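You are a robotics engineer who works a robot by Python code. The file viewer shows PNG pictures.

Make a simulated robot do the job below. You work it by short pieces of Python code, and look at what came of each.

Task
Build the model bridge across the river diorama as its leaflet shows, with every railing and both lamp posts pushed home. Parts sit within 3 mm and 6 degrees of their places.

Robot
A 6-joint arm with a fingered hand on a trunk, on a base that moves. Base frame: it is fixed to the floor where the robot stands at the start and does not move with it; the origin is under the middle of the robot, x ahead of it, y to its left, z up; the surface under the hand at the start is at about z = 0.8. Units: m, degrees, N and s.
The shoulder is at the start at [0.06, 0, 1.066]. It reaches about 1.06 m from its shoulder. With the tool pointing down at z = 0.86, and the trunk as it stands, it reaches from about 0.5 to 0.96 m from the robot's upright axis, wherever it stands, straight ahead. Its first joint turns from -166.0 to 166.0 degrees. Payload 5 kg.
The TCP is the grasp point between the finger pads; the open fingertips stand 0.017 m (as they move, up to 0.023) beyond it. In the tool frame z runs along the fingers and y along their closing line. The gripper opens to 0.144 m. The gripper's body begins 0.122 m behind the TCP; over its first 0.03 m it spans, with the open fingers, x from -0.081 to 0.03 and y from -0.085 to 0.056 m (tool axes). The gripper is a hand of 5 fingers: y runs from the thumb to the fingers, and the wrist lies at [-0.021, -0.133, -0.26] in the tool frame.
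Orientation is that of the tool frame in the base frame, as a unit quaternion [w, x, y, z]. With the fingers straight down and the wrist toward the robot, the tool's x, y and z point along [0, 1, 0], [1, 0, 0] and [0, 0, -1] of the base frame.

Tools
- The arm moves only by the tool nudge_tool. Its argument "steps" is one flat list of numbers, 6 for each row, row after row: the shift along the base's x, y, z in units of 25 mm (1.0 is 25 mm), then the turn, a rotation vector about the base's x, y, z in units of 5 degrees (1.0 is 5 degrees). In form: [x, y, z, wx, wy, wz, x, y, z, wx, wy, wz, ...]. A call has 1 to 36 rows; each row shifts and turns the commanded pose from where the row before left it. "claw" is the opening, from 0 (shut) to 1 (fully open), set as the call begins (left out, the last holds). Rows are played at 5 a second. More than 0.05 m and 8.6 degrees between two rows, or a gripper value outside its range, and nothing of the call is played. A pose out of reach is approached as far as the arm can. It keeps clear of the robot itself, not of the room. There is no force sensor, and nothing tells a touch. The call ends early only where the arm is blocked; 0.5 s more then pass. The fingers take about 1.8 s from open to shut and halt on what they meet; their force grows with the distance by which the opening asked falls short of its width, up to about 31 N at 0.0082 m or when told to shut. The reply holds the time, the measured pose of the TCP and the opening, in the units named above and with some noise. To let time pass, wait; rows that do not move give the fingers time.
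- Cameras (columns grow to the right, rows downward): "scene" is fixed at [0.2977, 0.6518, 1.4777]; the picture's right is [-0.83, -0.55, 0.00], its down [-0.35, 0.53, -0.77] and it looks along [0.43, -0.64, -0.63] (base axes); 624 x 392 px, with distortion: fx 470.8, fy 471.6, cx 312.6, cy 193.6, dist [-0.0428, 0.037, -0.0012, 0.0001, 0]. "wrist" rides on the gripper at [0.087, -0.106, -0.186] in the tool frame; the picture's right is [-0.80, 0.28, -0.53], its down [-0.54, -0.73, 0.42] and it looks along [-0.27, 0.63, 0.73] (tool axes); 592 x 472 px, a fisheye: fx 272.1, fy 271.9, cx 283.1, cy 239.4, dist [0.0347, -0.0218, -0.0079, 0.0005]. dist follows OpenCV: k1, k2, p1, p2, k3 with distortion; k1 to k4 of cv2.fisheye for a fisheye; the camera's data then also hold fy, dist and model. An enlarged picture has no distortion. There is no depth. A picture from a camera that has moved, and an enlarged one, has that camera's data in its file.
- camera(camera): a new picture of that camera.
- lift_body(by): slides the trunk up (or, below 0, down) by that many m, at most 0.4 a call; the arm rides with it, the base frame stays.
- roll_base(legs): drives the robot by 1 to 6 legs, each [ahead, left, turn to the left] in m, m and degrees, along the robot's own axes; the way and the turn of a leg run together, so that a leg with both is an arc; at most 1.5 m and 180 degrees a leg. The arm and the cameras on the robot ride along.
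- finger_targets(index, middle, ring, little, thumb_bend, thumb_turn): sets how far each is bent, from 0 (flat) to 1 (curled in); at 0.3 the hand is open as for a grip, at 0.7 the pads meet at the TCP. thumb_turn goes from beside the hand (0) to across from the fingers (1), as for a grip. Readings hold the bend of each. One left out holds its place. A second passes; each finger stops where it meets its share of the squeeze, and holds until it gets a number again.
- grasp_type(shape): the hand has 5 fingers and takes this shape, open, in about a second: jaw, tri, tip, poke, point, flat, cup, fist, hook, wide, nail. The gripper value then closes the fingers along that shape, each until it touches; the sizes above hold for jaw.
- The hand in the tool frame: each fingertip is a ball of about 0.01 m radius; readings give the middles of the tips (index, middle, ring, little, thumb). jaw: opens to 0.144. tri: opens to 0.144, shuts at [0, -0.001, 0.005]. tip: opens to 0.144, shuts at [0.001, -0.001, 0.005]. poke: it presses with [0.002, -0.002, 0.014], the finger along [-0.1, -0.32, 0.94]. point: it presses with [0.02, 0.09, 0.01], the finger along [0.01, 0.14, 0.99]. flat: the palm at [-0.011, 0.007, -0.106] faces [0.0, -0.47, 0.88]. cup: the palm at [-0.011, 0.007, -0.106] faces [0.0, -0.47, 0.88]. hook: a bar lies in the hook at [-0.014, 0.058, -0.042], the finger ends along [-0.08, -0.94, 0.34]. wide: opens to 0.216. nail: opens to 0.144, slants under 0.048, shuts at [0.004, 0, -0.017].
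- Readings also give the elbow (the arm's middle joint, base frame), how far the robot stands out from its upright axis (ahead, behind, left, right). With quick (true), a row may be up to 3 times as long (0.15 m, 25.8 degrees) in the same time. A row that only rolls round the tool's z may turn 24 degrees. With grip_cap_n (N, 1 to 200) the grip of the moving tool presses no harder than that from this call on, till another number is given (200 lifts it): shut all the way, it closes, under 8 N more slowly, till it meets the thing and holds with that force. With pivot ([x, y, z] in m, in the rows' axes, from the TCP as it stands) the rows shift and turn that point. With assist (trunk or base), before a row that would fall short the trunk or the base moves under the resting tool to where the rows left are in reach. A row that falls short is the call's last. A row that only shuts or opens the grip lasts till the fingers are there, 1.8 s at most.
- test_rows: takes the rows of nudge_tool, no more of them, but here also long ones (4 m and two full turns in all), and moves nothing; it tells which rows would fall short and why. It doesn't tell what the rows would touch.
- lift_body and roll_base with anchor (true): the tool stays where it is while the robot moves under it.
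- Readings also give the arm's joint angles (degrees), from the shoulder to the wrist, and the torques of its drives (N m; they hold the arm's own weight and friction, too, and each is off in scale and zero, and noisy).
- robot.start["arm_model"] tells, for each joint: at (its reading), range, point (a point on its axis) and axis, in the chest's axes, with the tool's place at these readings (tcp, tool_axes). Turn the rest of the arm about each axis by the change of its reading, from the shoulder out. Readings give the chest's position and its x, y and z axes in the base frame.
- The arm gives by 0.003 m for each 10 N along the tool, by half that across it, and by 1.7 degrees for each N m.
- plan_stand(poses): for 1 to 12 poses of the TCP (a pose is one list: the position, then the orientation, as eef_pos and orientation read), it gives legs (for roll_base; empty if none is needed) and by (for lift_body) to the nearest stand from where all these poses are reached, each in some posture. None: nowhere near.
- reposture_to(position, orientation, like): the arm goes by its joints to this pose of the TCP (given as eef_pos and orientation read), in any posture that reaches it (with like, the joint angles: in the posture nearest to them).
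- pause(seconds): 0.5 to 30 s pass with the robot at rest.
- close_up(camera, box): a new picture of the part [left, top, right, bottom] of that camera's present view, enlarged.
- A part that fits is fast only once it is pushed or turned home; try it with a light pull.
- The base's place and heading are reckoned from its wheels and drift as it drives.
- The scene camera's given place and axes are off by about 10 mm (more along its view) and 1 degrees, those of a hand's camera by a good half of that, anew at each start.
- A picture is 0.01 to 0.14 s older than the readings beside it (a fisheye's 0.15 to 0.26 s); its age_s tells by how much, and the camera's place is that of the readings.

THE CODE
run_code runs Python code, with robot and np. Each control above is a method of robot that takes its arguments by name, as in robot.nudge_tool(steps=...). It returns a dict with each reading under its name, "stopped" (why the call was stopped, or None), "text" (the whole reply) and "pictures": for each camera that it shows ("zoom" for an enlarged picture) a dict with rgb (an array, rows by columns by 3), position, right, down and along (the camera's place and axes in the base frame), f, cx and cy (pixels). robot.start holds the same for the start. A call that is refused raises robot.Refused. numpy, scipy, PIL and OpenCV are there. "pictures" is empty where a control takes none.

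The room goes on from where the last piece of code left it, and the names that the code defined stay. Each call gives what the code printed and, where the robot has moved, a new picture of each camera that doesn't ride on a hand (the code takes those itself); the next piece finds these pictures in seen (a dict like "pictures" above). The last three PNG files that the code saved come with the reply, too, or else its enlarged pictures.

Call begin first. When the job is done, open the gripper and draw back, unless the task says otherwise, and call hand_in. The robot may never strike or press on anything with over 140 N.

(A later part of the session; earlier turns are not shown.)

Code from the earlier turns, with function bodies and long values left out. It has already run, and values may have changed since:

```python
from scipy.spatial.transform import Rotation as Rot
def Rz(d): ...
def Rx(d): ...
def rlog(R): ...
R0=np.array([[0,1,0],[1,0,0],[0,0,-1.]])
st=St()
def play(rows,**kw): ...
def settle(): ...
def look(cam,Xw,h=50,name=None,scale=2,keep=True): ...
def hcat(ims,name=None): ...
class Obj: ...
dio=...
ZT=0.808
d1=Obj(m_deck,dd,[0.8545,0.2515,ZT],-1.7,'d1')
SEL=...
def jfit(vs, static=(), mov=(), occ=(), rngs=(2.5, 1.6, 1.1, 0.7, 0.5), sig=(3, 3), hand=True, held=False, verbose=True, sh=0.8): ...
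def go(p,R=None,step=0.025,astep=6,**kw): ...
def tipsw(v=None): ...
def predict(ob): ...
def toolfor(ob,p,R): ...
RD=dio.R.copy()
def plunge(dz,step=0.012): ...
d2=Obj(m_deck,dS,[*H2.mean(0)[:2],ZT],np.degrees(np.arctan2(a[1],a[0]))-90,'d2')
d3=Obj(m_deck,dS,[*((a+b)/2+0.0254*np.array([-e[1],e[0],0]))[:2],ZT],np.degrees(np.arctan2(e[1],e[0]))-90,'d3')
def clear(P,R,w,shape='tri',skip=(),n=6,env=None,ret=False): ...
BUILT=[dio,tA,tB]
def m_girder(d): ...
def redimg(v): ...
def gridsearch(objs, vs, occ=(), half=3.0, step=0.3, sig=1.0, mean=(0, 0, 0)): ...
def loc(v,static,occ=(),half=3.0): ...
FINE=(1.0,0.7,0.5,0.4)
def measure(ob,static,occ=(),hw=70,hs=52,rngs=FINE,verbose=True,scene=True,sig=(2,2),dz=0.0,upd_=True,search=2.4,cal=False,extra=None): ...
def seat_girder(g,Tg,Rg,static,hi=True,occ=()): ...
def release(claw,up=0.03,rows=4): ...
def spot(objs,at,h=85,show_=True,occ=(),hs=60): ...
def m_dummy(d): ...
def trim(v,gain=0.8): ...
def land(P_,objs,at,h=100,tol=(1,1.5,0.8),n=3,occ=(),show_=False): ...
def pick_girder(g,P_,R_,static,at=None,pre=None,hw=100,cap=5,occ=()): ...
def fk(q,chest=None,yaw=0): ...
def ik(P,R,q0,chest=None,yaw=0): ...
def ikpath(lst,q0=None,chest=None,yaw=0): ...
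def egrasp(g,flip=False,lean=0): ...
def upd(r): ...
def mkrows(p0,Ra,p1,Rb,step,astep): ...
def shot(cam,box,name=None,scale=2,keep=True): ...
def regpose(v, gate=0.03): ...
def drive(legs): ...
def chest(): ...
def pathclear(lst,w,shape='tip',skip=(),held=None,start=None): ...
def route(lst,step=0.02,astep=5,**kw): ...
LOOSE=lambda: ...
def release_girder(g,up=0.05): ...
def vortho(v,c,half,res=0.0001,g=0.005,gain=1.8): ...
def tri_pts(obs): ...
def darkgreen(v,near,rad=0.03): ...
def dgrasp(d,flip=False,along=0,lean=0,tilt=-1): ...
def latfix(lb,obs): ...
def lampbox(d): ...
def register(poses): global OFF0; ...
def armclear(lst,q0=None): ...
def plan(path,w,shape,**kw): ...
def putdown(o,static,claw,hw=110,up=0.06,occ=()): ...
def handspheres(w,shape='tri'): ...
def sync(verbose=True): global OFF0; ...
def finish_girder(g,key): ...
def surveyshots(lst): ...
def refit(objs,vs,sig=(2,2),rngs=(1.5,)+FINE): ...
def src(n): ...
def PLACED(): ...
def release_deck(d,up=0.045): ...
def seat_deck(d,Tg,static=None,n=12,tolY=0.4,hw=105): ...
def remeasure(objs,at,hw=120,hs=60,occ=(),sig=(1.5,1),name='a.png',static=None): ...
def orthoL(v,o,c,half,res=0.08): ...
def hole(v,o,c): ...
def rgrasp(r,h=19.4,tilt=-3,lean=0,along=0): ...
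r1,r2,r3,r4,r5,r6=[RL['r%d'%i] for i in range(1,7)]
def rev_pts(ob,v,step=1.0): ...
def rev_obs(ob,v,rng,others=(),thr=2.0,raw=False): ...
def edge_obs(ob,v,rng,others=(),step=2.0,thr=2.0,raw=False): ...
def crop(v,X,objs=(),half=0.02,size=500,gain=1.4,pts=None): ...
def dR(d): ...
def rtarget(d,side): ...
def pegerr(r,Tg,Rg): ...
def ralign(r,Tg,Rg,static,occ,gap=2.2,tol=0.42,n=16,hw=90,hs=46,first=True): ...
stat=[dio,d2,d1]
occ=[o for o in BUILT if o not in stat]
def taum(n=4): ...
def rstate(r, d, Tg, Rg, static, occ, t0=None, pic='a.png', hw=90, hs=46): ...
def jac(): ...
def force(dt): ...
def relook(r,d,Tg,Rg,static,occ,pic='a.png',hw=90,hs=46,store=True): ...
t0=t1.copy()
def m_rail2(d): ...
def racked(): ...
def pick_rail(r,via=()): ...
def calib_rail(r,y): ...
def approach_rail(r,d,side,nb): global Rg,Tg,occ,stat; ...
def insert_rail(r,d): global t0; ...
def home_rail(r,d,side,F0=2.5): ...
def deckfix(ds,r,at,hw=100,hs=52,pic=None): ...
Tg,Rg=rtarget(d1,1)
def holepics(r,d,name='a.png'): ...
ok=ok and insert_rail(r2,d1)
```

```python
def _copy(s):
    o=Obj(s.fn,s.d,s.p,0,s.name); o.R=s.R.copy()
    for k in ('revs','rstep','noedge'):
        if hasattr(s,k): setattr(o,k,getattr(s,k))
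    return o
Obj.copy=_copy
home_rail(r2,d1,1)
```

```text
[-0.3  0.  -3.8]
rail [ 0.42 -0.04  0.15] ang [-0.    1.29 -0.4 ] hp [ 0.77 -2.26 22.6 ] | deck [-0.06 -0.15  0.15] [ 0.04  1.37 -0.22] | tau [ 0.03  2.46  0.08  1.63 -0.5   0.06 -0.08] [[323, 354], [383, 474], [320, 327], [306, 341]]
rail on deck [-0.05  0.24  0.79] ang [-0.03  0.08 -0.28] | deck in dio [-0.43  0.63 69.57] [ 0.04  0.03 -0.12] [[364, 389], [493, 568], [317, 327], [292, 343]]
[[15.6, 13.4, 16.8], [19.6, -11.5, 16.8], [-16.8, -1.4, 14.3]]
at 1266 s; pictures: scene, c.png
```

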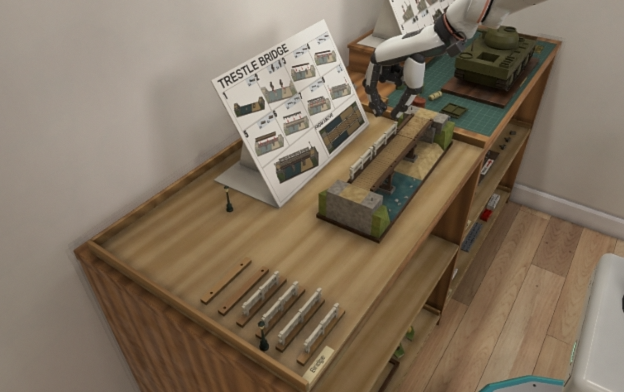

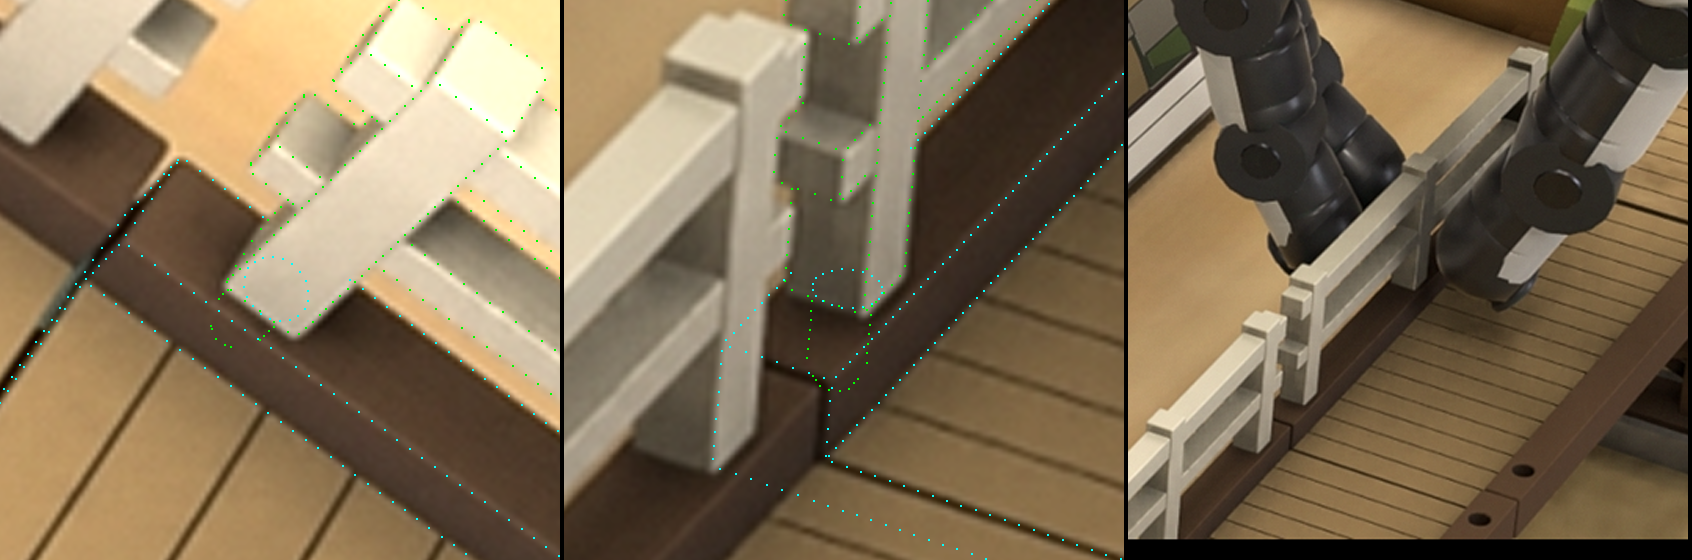

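```python
def approach_rail(r,d,side,nb):
    global Tg,Rg,stat,occ
    Tg,Rg=rtarget(d,side); P_,R_=toolfor(r,Tg,Rg); print(clear(P_,R_,0.0145,'tri',skip=[r],n=3)); stat=[dio,d]+nb; occ=[o for o in BUILT if o not in stat]
    path=[(P_+[0,0,0.065],R_),(P_+[0,0,0.044],R_)]
    if not plan(path+[(P_+[0,0,0.018],R_)],0.006,'tri',held=r): return False
    route(path,step=0.015); settle(); deckfix([d]+nb,r,d.w([0,0,10])+[0,0.025,0]); Tg,Rg=rtarget(d,side)
    measure(r,stat,occ,verbose=False,hw=100,hs=46,sig=(0.5,0.25,0.25,0.8,1.0,0.6),cal=True,search=0); E=pegerr(r,Tg,Rg); print('high',np.round(E,1).tolist())
    if np.abs(E[:,:2]).max()>3.5: return False
    go(P_+[0,0,0.018],step=0.008); settle()
    ok=ralign(r,Tg,Rg,stat,occ,hw=95,gap=2.3,tol=0.38,n=20); holepics(r,d); return ok
VIA=[((0.62,-0.05,1.0),Rz(-10)@R0),((0.64,0.12,1.0),Rz(-10)@R0)]
go(st.tp+[0,0,0.03])
if pick_rail(r3,VIA): calib_rail(r3,-0.2)
```

```text
[(1.3, 'thumb', 'r4'), (15.3, 'nailT', 'table'), (37.7, 'thumb', 'r5')]
hand [(59.0, 'nailI', 'r1'), (59.1, 'nailI', 'r1'), (88.8, 'nailT', 'r4'), (19.9, 'nailT', 'r4'), (1.3, 'thumb', 'r4')]
arm [((359, 'leaflet'), 0.0, [7, 2, 116, -12, 29, 0]), ((355, 'leaflet'), 0.0, [-15, 7, 110, -38, 37, 36]), ((354, 'leaflet'), 0.0, [-28, 18, 104, -52, 33, 55]), ((331, 'leaflet'), 0.0, [-28, 25, 107, -66, 26, 75]), ((318, 'leaflet'), 0.0, [-28, 28, 108, -74, 24, 85])]
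every row is in reach
landed [ 1.43 -0.25  0.56] read [0.9 0.3 0.5] sd [0.04 0.06 0.13] {'r3:w': [245, 291], 'r4:w': [488, 546], 'r5:w': [565, 612], 'tray:w': [145, 185]}
landed [0.8  0.37 0.27] read [-0.2  0.6  0.6] sd [0.04 0.05 0.12] {'r3:w': [244, 283], 'r4:w': [428, 485], 'r5:w': [561, 615], 'tray:w': [138, 171]}
landed [ 0.12  0.05 -0.77] read [-0.9  0.1 -1.3] sd [0.04 0.05 0.11] {'r3:w': [284, 337], 'r4:w': [299, 346], 'r5:w': [562, 613], 'tray:w': [124, 149]}
width 0.0014 tips [[0.0123, 0.0099, 0.0057], [-0.012, 0.0104, 0.0066], [0.0005, -0.0116, 0.0038]]
r3 p=[659.21 263.68 818.31] yaw,ry,rx=[-1.72  4.6   0.3 ] [ 0.3911 -2.944  21.9586]
hand [0.81 0.25 0.6 ] sd [0.04 0.05 0.13] {'r4:w': [372, 479], 'r5:w': [563, 610], 'tray:w': [138, 144], 'r3:w': [276, 311], 'r3:s': [304, 324]}
   r3 p=[658.24 264.21 832.22] yaw,ry,rx=[-3.43  5.61  0.62] sd [0.23 0.14 0.36 0.28 0.3  0.21]
[ 0.5042 -3.3624 22.5579] 0.001
hand [(79.9, 'held', 'r1'), (43.2, 'held', 'r1'), (30.4, 'held', 'r2')]
arm [((331, 'leaflet'), 0.0, [2, 8, 113, 36, 35, -75]), ((291, 'leaflet'), 0.0, [34, 35, 74, 12, 98, -139]), ((283, 'leaflet'), 0.0, [34, 35, 75, 13, 97, -140])]
every row is in reach
hand [0.75 0.43 0.62] sd [0.11 0.12 0.19] {'dio:w': [102, 159], 'd2:w': [258, 310], 'd1:w': [353, 374], 'd3:w': [113, 154], 'r3:w': [262, 302], 'r3:s': [216, 251]}
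   r3 p=[ 628.86 -199.58  951.66] yaw,ry,rx=[63.29  4.06  0.45] sd [0.11 0.12 0.19 0.23 0.19 0.15]
hp [ 0.32 -2.57 22.89] hR [-1.34  9.29  0.39] 0.0017
at 1296 s; pictures: scene, b.png, a.png
```

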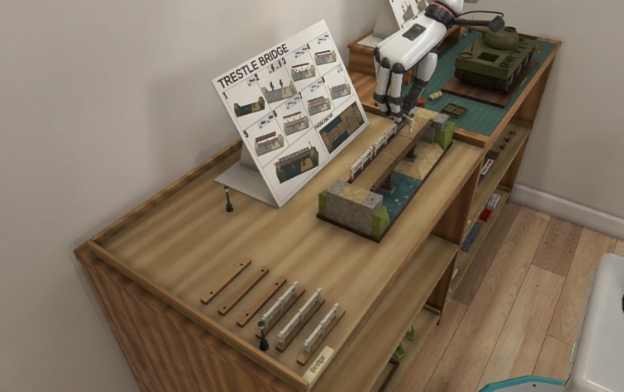

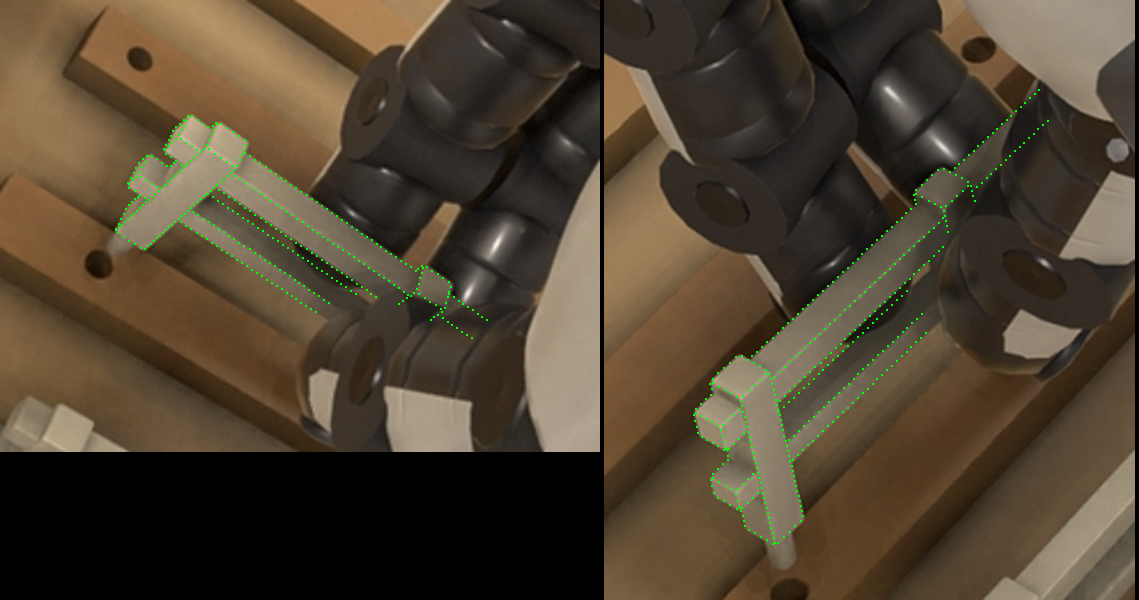

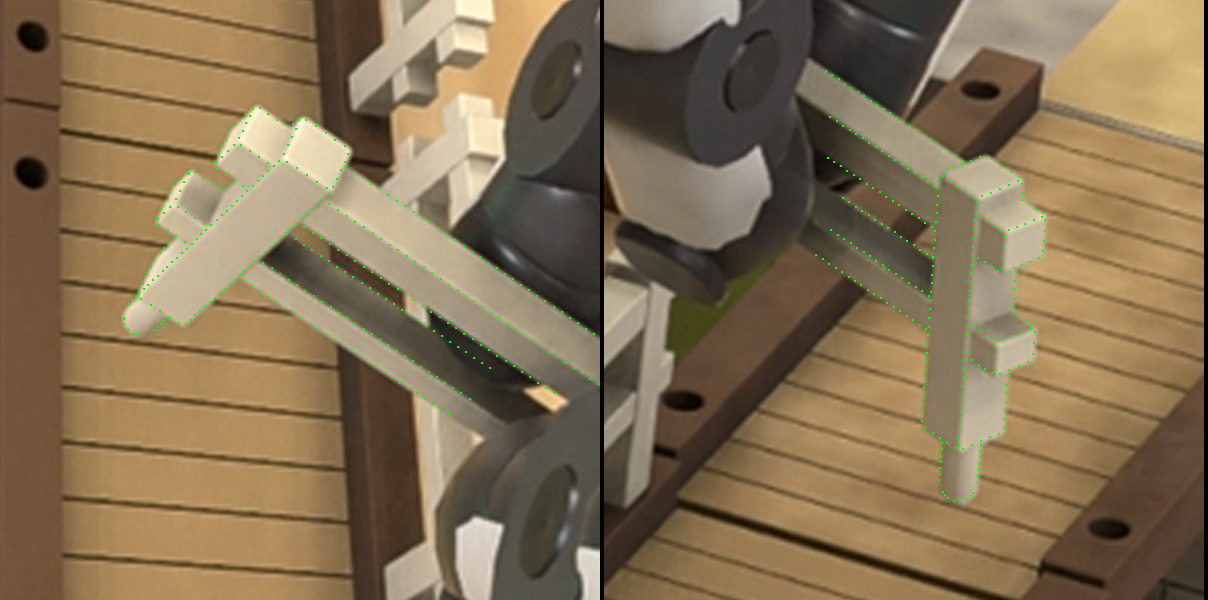

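```python
ok=approach_rail(r3,d3,1,[d1]) and insert_rail(r3,d3)
```

```text
[(8.8, 'nailT', 'd3'), (15.1, 'nailT', 'g1'), (22.6, 'nailT', 'g6')]
hand [(30.6, 'held', 'r2'), (18.0, 'held', 'r2'), (8.2, 'held', 'r2')]
arm [((299, 'leaflet'), 0.0, [38, 20, 99, 44, 39, -89]), ((335, 'leaflet'), 0.0, [38, 21, 100, 48, 38, -92]), ((322, 'leaflet'), 0.0, [38, 23, 102, 52, 36, -97])]
every row is in reach
d3 dio [   0.69 -113.39   69.95] moved [-0.27 -0.44 -0.05] [-0.   -0.    0.22]
d1 dio [-0.43  0.75 69.94] moved [ 0.    0.12 -0.06] [ 0.   -0.   -0.01]
{'dio:w': [206, 283], 'd3:w': [390, 397], 'd3:s': [393, 405], 'd1:w': [349, 360], 'd1:s': [350, 402]}
high [[-0.2, 1.4, 36.8], [0.5, 1.4, 36.4]]
0 pegs [[-0.15, 0.24, 2.11], [-0.73, 0.24, 2.52]] ang [-0.28  0.05 -0.41] hp [ 0.  -2.7 22.9] [[297, 309], [122, 124], [278, 308], [348, 393]]
1 pegs [[-0.02, 0.5, 2.06], [-0.68, 0.5, 2.32]] ang [-0.18 -0.03 -0.46] hp [-0.  -2.7 23. ] [[292, 309], [122, 125], [276, 301], [344, 390]]
2 pegs [[-0.24, 0.22, 2.12], [-0.22, 0.22, 2.2]] ang [-0.05 -0.01  0.02] hp [ 0.2 -2.7 22.8] [[293, 308], [122, 125], [277, 307], [353, 400]]
[-0.4  0.1  0.1]
rail [-0.08  0.45  4.56] ang [-0.05  0.04  0.04] hp [ 0.23 -2.89 22.62] | deck [-0.18 -0.07 -0.22] [-0.13 -0.03  0.06] | tau [ 0.06  0.    0.02  0.12 -0.03  0.02  0.03] [[264, 289], [341, 403], [282, 294], [278, 313]]
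at 1309 s; pictures: scene, a.png, b.png
```

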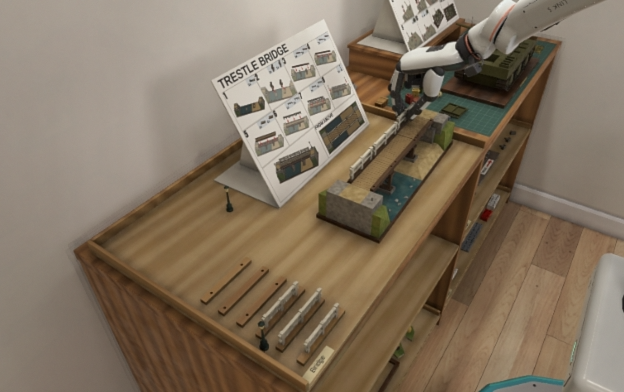

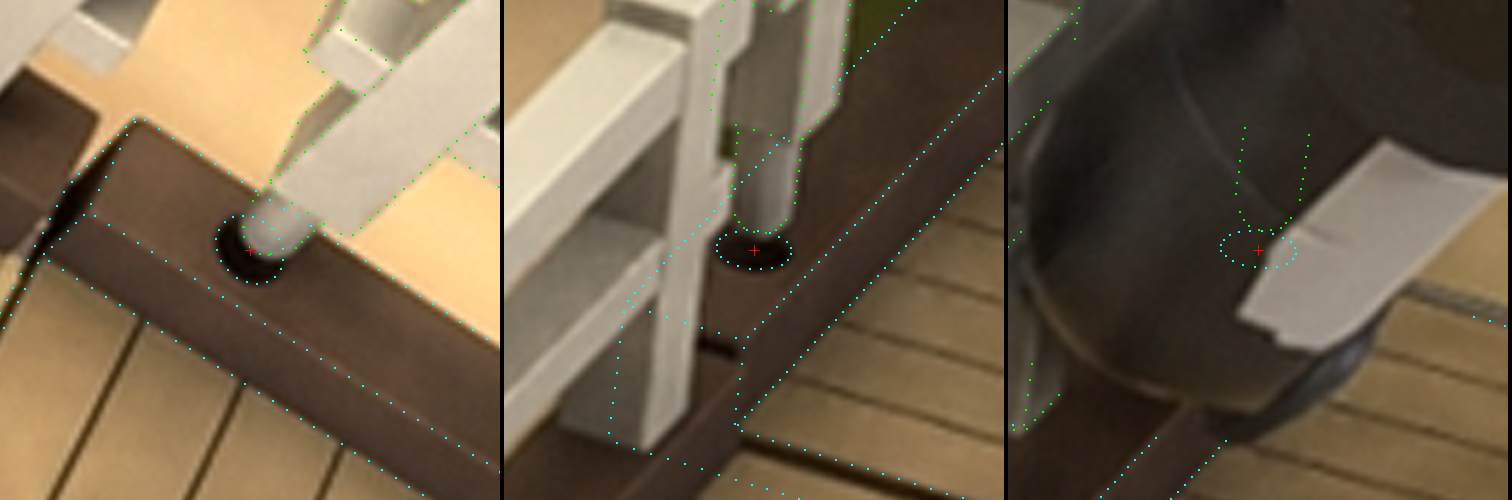

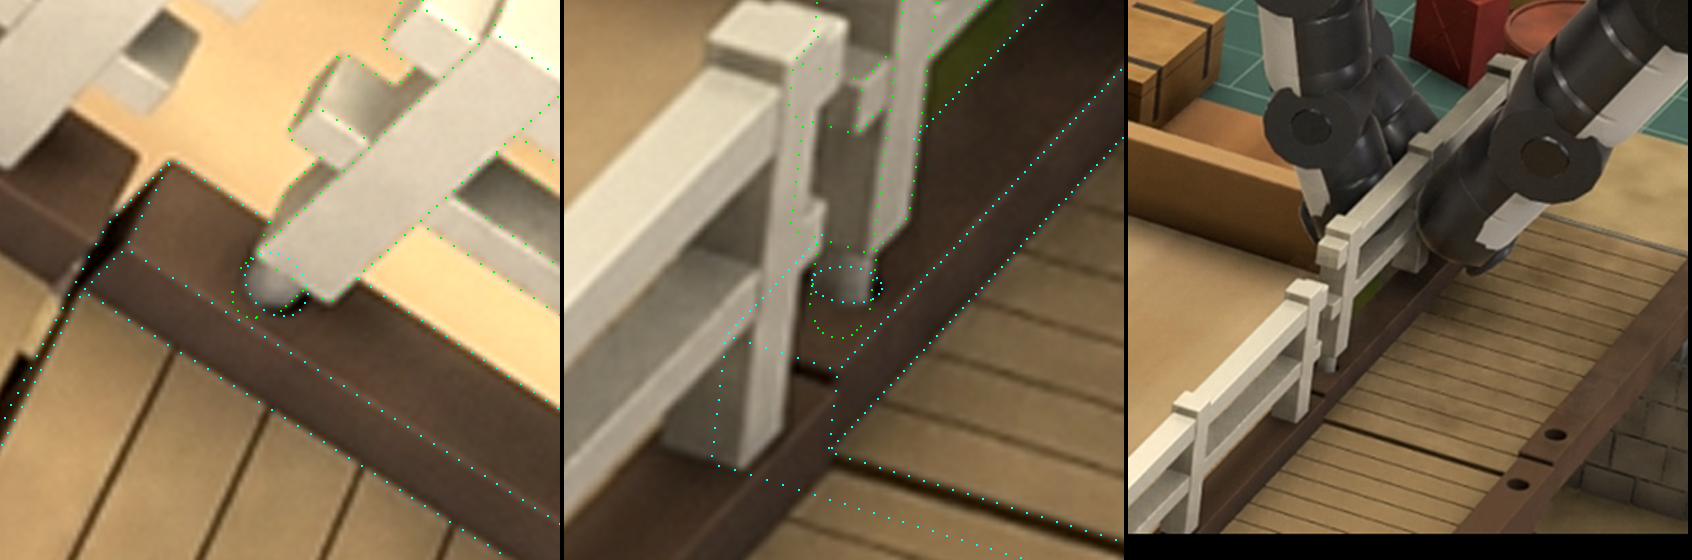

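```python
_rg=rgrasp
def rgrasp(r,h=18.9,tilt=-3.5,lean=0,along=0): return _rg(r,h+0.3,tilt-1.0,lean,along)
if home_rail(r3,d3,1):
    go(st.tp+[0,0,0.03])
    if pick_rail(r4,VIA): calib_rail(r4,-0.2)
```

```text
[-1.  -0.5 -3.1]
rail [-0.23 -0.24  0.52] ang [-0.13  0.83  0.02] hp [ 0.16 -2.9  22.18] | deck [-0.42 -0.41 -0.03] [-0.09  0.57 -0.  ] | tau [ 0.66  2.2   0.04  1.41 -0.61 -0.26 -0.07] [[270, 304], [335, 394], [267, 276], [244, 288]]
rail on deck [-0.18  0.15  0.79] ang [-0.04  0.47 -0.01] | deck in dio [   0.31 -113.84   69.6 ] [-0.08 -0.03 -0.13] [[334, 359], [437, 513], [260, 272], [239, 289]]
[[15.1, 13.1, 18.3], [17.1, -13.1, 17.8], [-18.6, -1.0, 13.4]]
[(0.9, 'thumb', 'r5'), (15.3, 'nailT', 'table'), (37.1, 'thumb', 'r6')]
hand [(59.0, 'nailI', 'r1'), (59.1, 'nailI', 'r1'), (80.0, 'nailI', 'lamp2'), (19.9, 'nailT', 'r5'), (0.9, 'thumb', 'r5')]
arm [((364, 'leaflet'), 0.0, [7, 2, 116, -12, 29, -1]), ((355, 'leaflet'), 0.0, [-15, 7, 110, -38, 37, 36]), ((366, 'leaflet'), 0.0, [-31, 13, 112, -58, 32, 64]), ((365, 'leaflet'), 0.0, [-31, 20, 115, -75, 26, 86]), ((351, 'leaflet'), 0.0, [-31, 23, 116, -85, 25, 97])]
every row is in reach
landed [-0.61  0.47 -1.85] read [-1.1  0.6 -1.6] sd [0.05 0.06 0.13] {'r4:w': [215, 278], 'r5:w': [521, 597], 'r6:w': [494, 535], 'tray:w': [144, 173]}
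landed [0.97 0.02 0.81] read [ 0.4 -0.5 -0.1] sd [0.04 0.05 0.12] {'r4:w': [246, 293], 'r5:w': [459, 547], 'r6:w': [499, 536], 'tray:w': [127, 169]}
landed [0.25 0.36 1.26] read [-0.4  0.4  0.3] sd [0.04 0.05 0.11] {'r4:w': [260, 311], 'r5:w': [342, 413], 'r6:w': [493, 536], 'tray:w': [84, 162]}
landed [-0.09 -0.24  0.72] read [-1.6 -0.4  0.9] sd [0.04 0.05 0.11] {'r4:w': [264, 317], 'r5:w': [340, 410], 'r6:w': [494, 536], 'tray:w': [85, 160]}
width 0.0007 tips [[0.0122, 0.0106, 0.0058], [-0.0131, 0.0103, 0.0052], [0.0009, -0.011, 0.0036]]
r4 p=[617.69 264.68 818.92] yaw,ry,rx=[-1.7   1.26 -0.12] [ 0.1416 -2.3824 23.3442]
hand [ 0.59 -0.55  0.91] sd [0.04 0.06 0.13] {'r5:w': [430, 536], 'r6:w': [502, 538], 'tray:w': [123, 148], 'r4:w': [248, 288], 'r4:s': [259, 290]}
   r4 p=[619.22 265.05 831.39] yaw,ry,rx=[-1.2   0.29 -0.28] sd [0.2  0.13 0.34 0.29 0.28 0.2 ]
[ 0.0731 -1.9745 23.4342] 0.0007
hand [(66.5, 'held', 'lamp2'), (43.2, 'held', 'r1'), (30.5, 'held', 'r2')]
arm [((331, 'leaflet'), 0.0, [3, 8, 113, 36, 35, -75]), ((291, 'leaflet'), 0.0, [34, 35, 74, 12, 98, -139]), ((283, 'leaflet'), 0.0, [34, 35, 75, 13, 97, -140])]
every row is in reach
hand [1.03 0.59 0.19] sd [0.11 0.11 0.2 ] {'dio:w': [96, 161], 'd2:w': [269, 307], 'd1:w': [357, 371], 'd3:w': [121, 122], 'r4:w': [250, 287], 'r4:s': [226, 286]}
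   r4 p=[ 630.61 -199.73  950.62] yaw,ry,rx=[66.   -0.94 -0.14] sd [0.11 0.12 0.19 0.22 0.17 0.13]
hp [ 0.52 -1.69 24.23] hR [1.44 4.32 0.17] 0.0012
at 1348 s; pictures: scene, c.png, b.png, a.png
```

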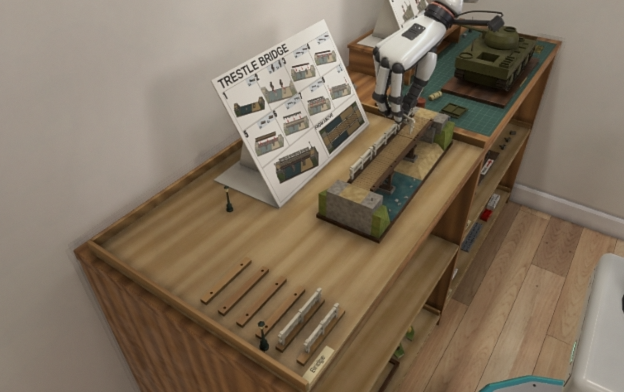

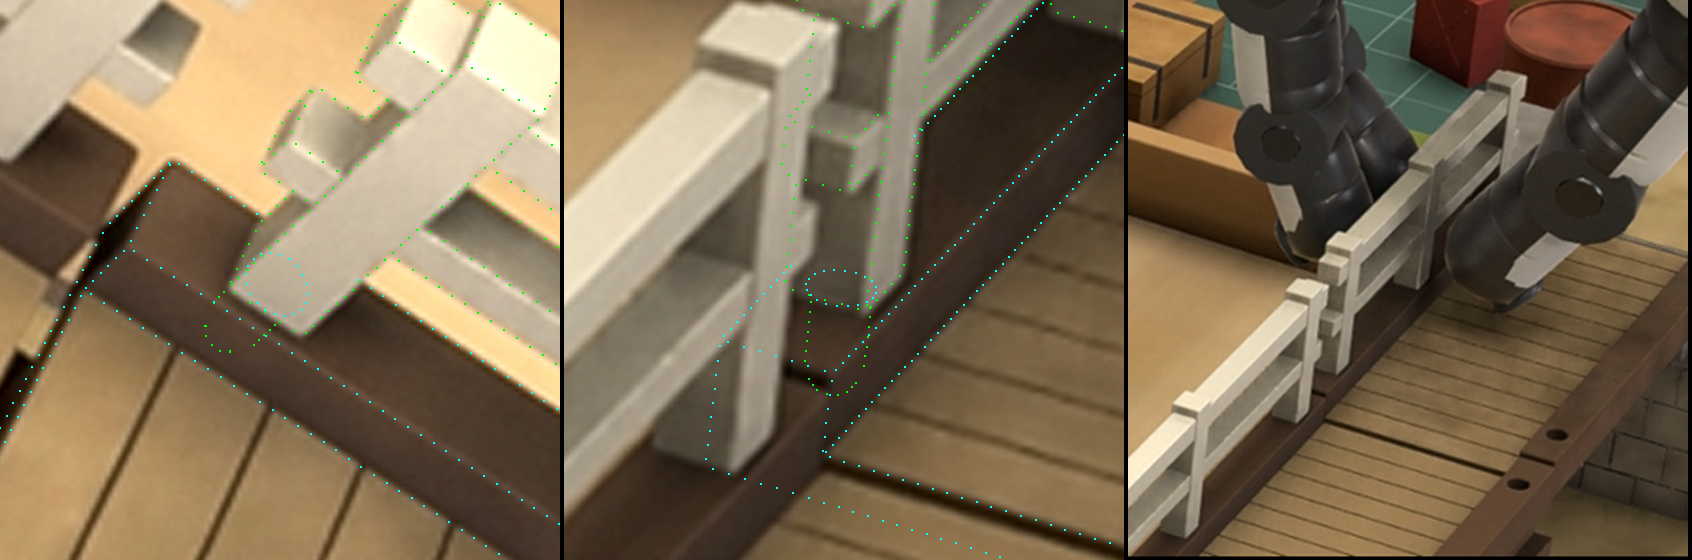

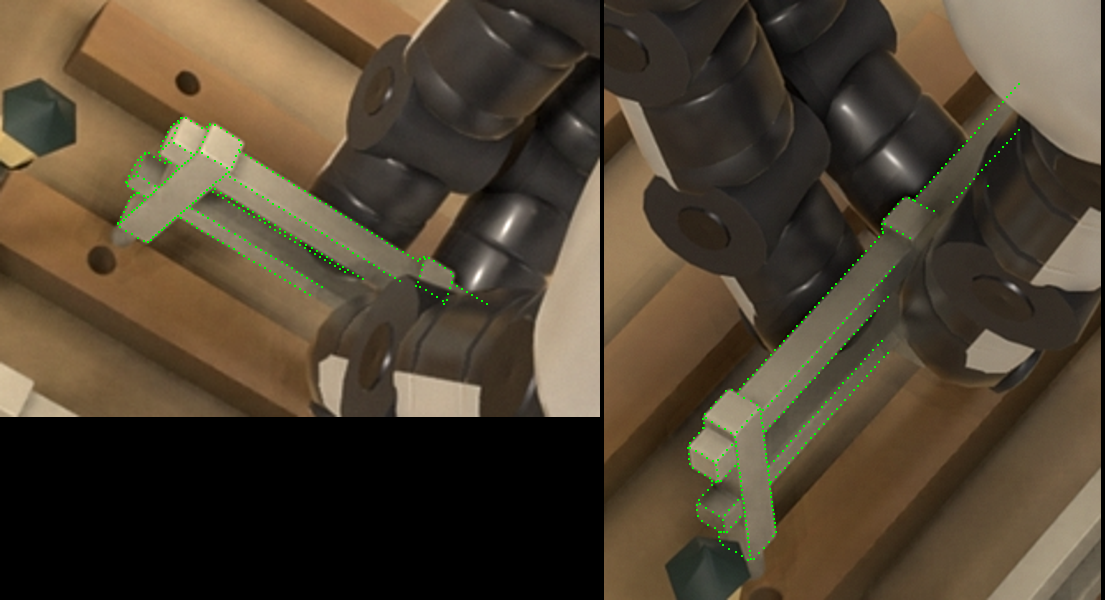

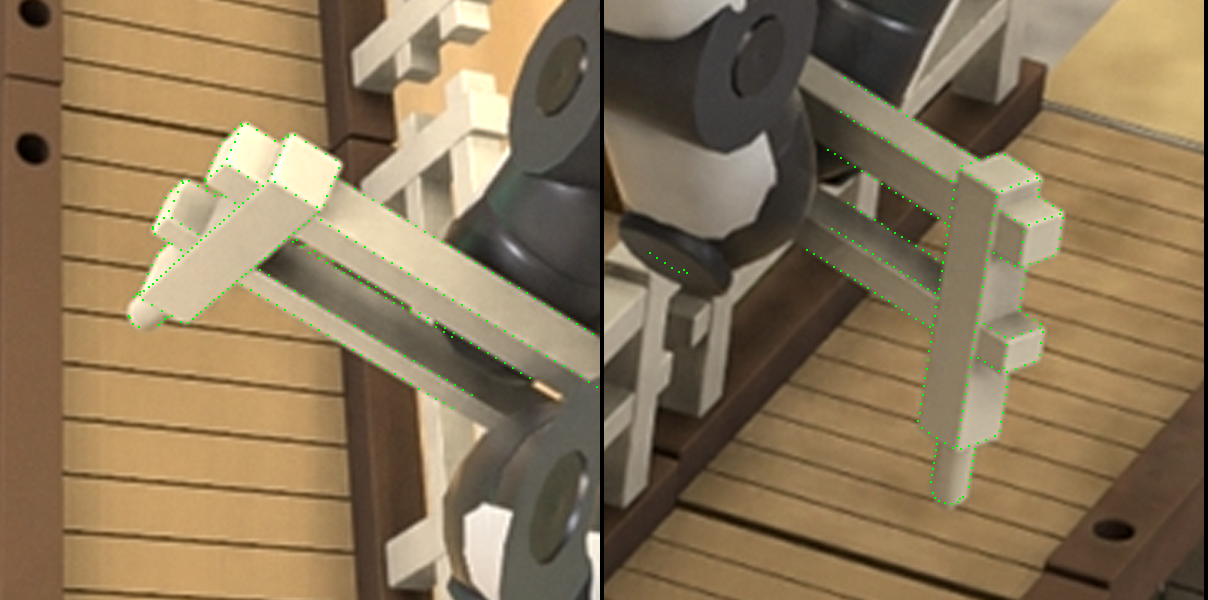

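```python
Tg,Rg=rtarget(d3,-1); P_,R_=toolfor(r4,Tg,Rg); c=clear(P_-[0,0,0.002],R_,0.0137,'tri',skip=[r4],n=3); print(c)
if c[0][0]>3: ok=approach_rail(r4,d3,-1,[d1]) and insert_rail(r4,d3)
```

```text
[(4.8, 'middle', 'r3'), (11.0, 'thumb', 'd3'), (17.2, 'nailM', 'g6')]
[(5.3, 'middle', 'r3'), (12.8, 'thumb', 'd3'), (19.3, 'nailM', 'g6')]
hand [(28.6, 'held', 'r2'), (38.4, 'nailI', 'r3'), (18.0, 'held', 'd3')]
arm [((303, 'leaflet'), 0.0, [40, 15, 104, 34, 41, -81]), ((370, 'leaflet'), 0.0, [40, 17, 105, 38, 39, -84]), ((357, 'leaflet'), 0.0, [40, 19, 106, 43, 36, -88])]
every row is in reach
d3 dio [   0.09 -113.12   69.96] moved [-0.22  0.72 -0.04] [-0.    0.    0.11]
d1 dio [-0.61  1.12 69.95] moved [-0.18  0.37 -0.05] [0.   0.   0.02]
{'dio:w': [125, 248], 'd3:w': [158, 209], 'd3:s': [266, 357], 'd1:w': [329, 361], 'd1:s': [353, 399]}
high [[0.7, 0.4, 36.8], [0.3, 0.4, 37.5]]
0 pegs [[0.9, 0.81, 2.35], [1.36, 0.81, 2.04]] ang [ 0.21 -0.08  0.32] hp [ 0.3 -2.1 24. ] [[123, 178], [178, 206], [256, 296], [311, 366]]
1 pegs [[-0.09, 0.87, 2.52], [-0.57, 0.88, 3.51]] ang [-0.69 -0.19 -0.33] hp [-0.1 -1.9 24.2] [[156, 174], [201, 209], [257, 295], [318, 375]]
2 pegs [[-0.65, -0.04, 1.16], [-0.3, -0.04, 2.13]] ang [-0.68 -0.07  0.24] hp [-0.1 -2.2 24. ] [[132, 177], [179, 207], [257, 284], [321, 375]]
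3 pegs [[0.32, -0.41, 2.3], [0.71, -0.41, 2.56]] ang [-0.19  0.24  0.27] hp [-0.1 -2.2 24.1] [[130, 182], [180, 203], [258, 284], [316, 377]]
4 pegs [[-0.22, -0.42, 1.75], [0.27, -0.42, 1.8]] ang [-0.03  0.32  0.34] hp [ 0.  -2.2 24.1] [[124, 178], [178, 204], [255, 283], [303, 376]]
5 pegs [[-0.57, 0.26, 2.34], [0.25, 0.27, 1.42]] ang [0.63 0.61 0.58] hp [ 0.2 -2.5 24. ] [[128, 180], [193, 204], [262, 288], [246, 369]]
6 pegs [[0.38, -0.63, 2.55], [0.3, -0.63, 3.02]] ang [-0.33 -0.15 -0.06] hp [-0.  -2.3 24. ] [[134, 186], [177, 201], [255, 277], [323, 386]]
7 pegs [[1.61, 0.4, 3.18], [0.69, 0.4, 3.63]] ang [-0.31 -1.24 -0.64] hp [-0.  -2.3 24.1] [[136, 173], [191, 201], [218, 287], [308, 389]]
8 pegs [[0.83, 0.56, 2.94], [0.59, 0.56, 3.23]] ang [-0.2  -0.82 -0.17] hp [ 0.1 -1.9 24.3] [[151, 175], [199, 205], [269, 301], [324, 385]]
9 pegs [[0.01, 0.14, 2.19], [0.02, 0.14, 1.95]] ang [ 0.16 -0.08  0.01] hp [ 0.2 -2.  24.2] [[119, 172], [183, 203], [259, 289], [298, 370]]
[-0.5 -0.1  0.2]
rail [-0.76 -0.34  4.  ] ang [-1.2   0.09 -0.51] hp [-0.49 -1.58 25.01] | deck [-0.36  0.03 -0.11] [0.4  0.19 0.26] | tau [ 0.22 -0.07  0.02  0.08 -0.01 -0.01  0.  ] [[253, 284], [290, 351], [129, 156], [218, 266]]
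at 1370 s; pictures: scene, a.png, b.png
```

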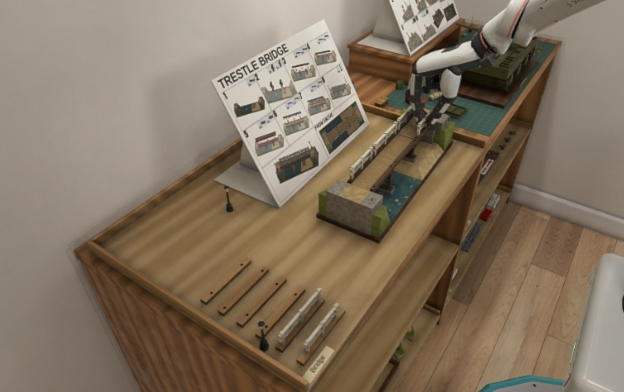

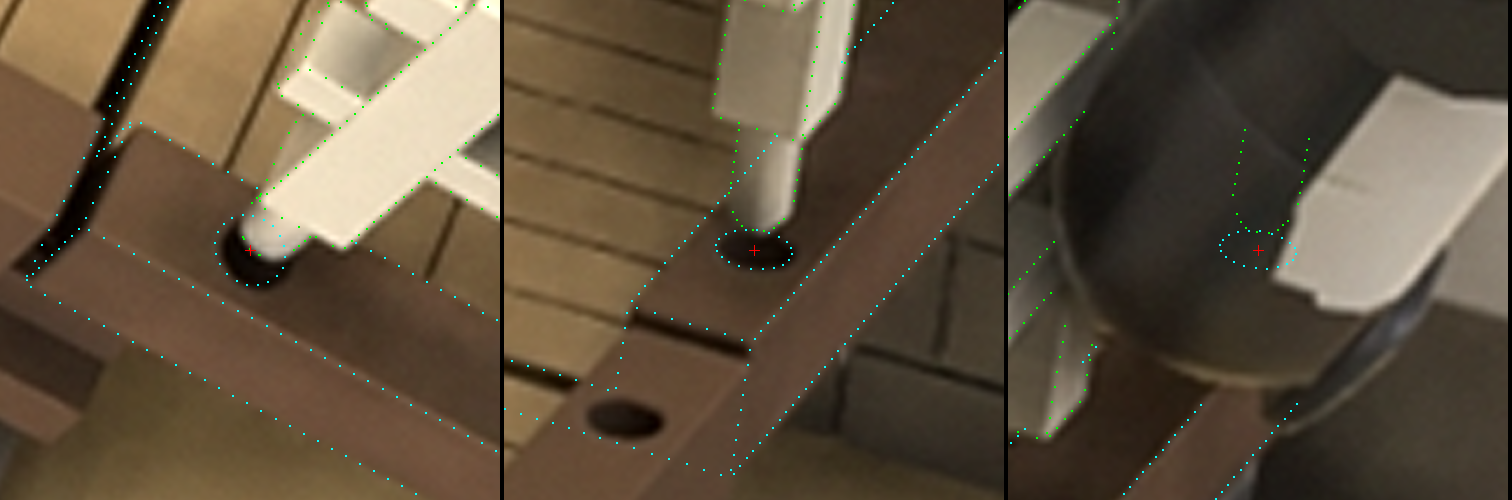

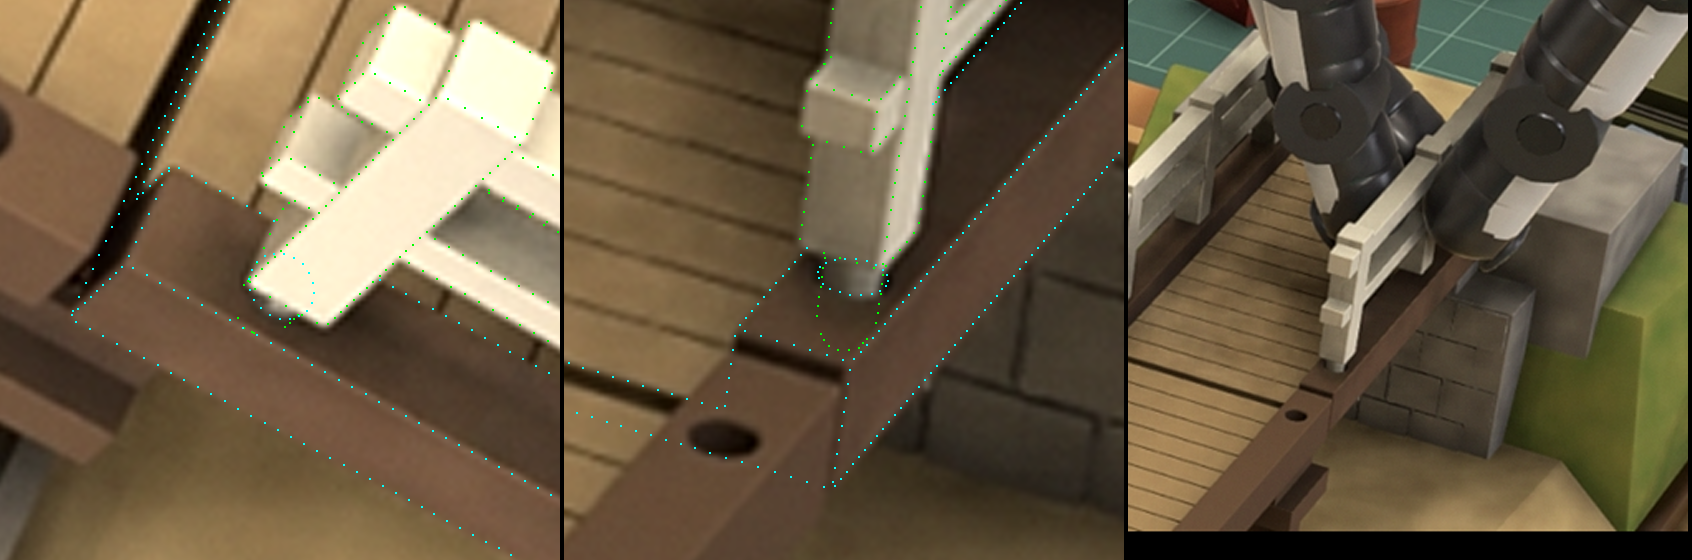

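```python
go(st.tp,Rx(0.7)@st.tR) if False else None
st.tR=Rx(0.7)@st.tR
home_rail(r4,d3,-1)
```

```text
[ 0.   0.2 -2.7]
rail [0.08 0.61 0.45] ang [-0.2   0.67 -0.53] hp [-0.09 -2.76 23.26] | deck [ 0.05  0.71 -0.27] [ 0.02  0.14 -0.32] | tau [-0.18  1.73 -0.01  1.15 -0.31  0.03 -0.06] [[245, 282], [304, 356], [101, 141], [188, 226]]
rail on deck [ 0.3  -0.75 -0.06] ang [0.26 0.62 0.2 ] | deck in dio [  -0.24 -112.44   70.12] [-0.37  0.13 -0.62] [[326, 349], [430, 488], [117, 146], [176, 212]]
[[17.4, 11.8, 19.4], [15.5, -12.1, 19.2], [-18.5, 0.1, 17.5]]
at 1378 s; pictures: scene, c.png
```

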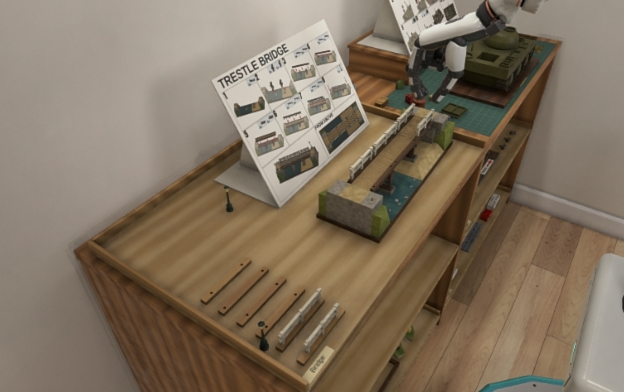

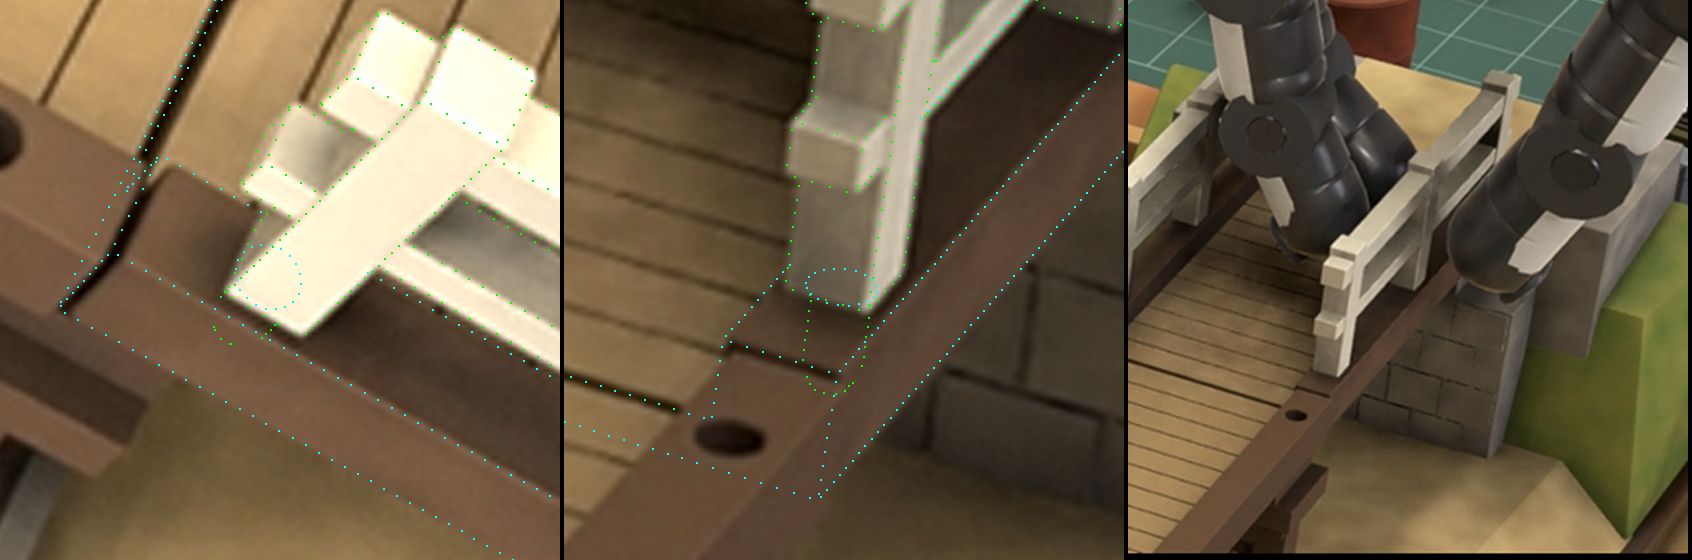

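```python
d3.p[:2]=(r4.p+r4.R@[0.02535,0,0])[:2]; d3.R=Rz(r4.ypr()[0]); r3.p[:2]=(r4.p+r4.R@[0.0507,0,0])[:2]; r3.R=d3.R.copy()
go(st.tp+[0,0,0.03]); print(clear(*rgrasp(r5),0.012,'tri',skip=[r5],n=5))
if pick_rail(r5,VIA): calib_rail(r5,-0.13)
```

```text
[(0.9, 'thumb', 'r6'), (15.4, 'nailT', 'table'), (40.8, 'index', 'lamp2'), (64.7, 'index', 'tray'), (172.1, 'little', 'dio')]
[(1.0, 'thumb', 'r6'), (15.4, 'nailT', 'table'), (40.8, 'index', 'lamp2')]
hand [(59.0, 'nailI', 'r1'), (59.1, 'nailI', 'r1'), (74.1, 'nailI', 'lamp2'), (19.9, 'nailT', 'r6'), (1.0, 'thumb', 'r6')]
arm [((367, 'leaflet'), 0.0, [7, 2, 116, -12, 29, -1]), ((355, 'leaflet'), 0.0, [-15, 7, 110, -38, 37, 36]), ((378, 'leaflet'), 0.0, [-34, 8, 118, -62, 33, 69]), ((398, 'leaflet'), 0.0, [-34, 15, 122, -80, 28, 93]), ((384, 'leaflet'), 0.0, [-34, 19, 122, -90, 27, 104])]
every row is in reach
landed [ 1.45  0.22 -0.28] read [ 0.4 -0.6 -0.5] sd [0.09 0.07 0.19] {'r5:w': [255, 318], 'r6:w': [477, 543], 'tray:w': [127, 155]}
landed [1.18 0.01 0.7 ] read [0.8 0.7 0.9] sd [0.1  0.07 0.2 ] {'r5:w': [266, 332], 'r6:w': [428, 484], 'tray:w': [117, 146]}
landed [0.72 0.38 0.89] read [1.  0.3 1. ] sd [0.1  0.06 0.18] {'r5:w': [302, 365], 'r6:w': [340, 387], 'tray:w': [112, 140]}
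width 0.0002 tips [[0.0115, 0.0099, 0.0055], [-0.0119, 0.0096, 0.0055], [-0.0008, -0.0114, 0.0041]]
r5 p=[575.78 266.05 818.77] yaw,ry,rx=[-1.85  1.77  0.19] [-0.1061 -2.8687 23.4964]
hand [ 0.21  1.47 -1.2 ] sd [0.09 0.07 0.21] {'r6:w': [455, 514], 'tray:w': [127, 146], 'r5:w': [293, 333], 'r5:s': [285, 320]}
   r5 p=[577.56 265.63 832.71] yaw,ry,rx=[-1.8  -2.4  -1.42] sd [0.18 0.12 0.32 0.29 0.27 0.16]
[-0.5213 -1.2562 23.4198] 0.0002
hand [(61.6, 'held', 'lamp2'), (43.4, 'held', 'r1'), (28.7, 'held', 'r2')]
arm [((331, 'leaflet'), 0.0, [2, 7, 113, 36, 35, -75]), ((291, 'leaflet'), 0.0, [28, 28, 84, 17, 90, -134]), ((283, 'leaflet'), 0.0, [28, 29, 85, 18, 89, -135])]
every row is in reach
hand [ 1.41 -0.43 -1.2 ] sd [0.12 0.16 0.23] {'dio:w': [107, 162], 'd2:w': [273, 326], 'd1:w': [263, 287], 'r5:w': [282, 307], 'r5:s': [271, 369]}
   r5 p=[ 631.1  -129.25  950.15] yaw,ry,rx=[66.23 -3.28  0.24] sd [0.12 0.14 0.23 0.23 0.14 0.1 ]
hp [-0.67 -0.94 24.53] hR [1.47 2.4  0.41] 0.0008
at 1409 s; pictures: scene, b.png, a.png
```

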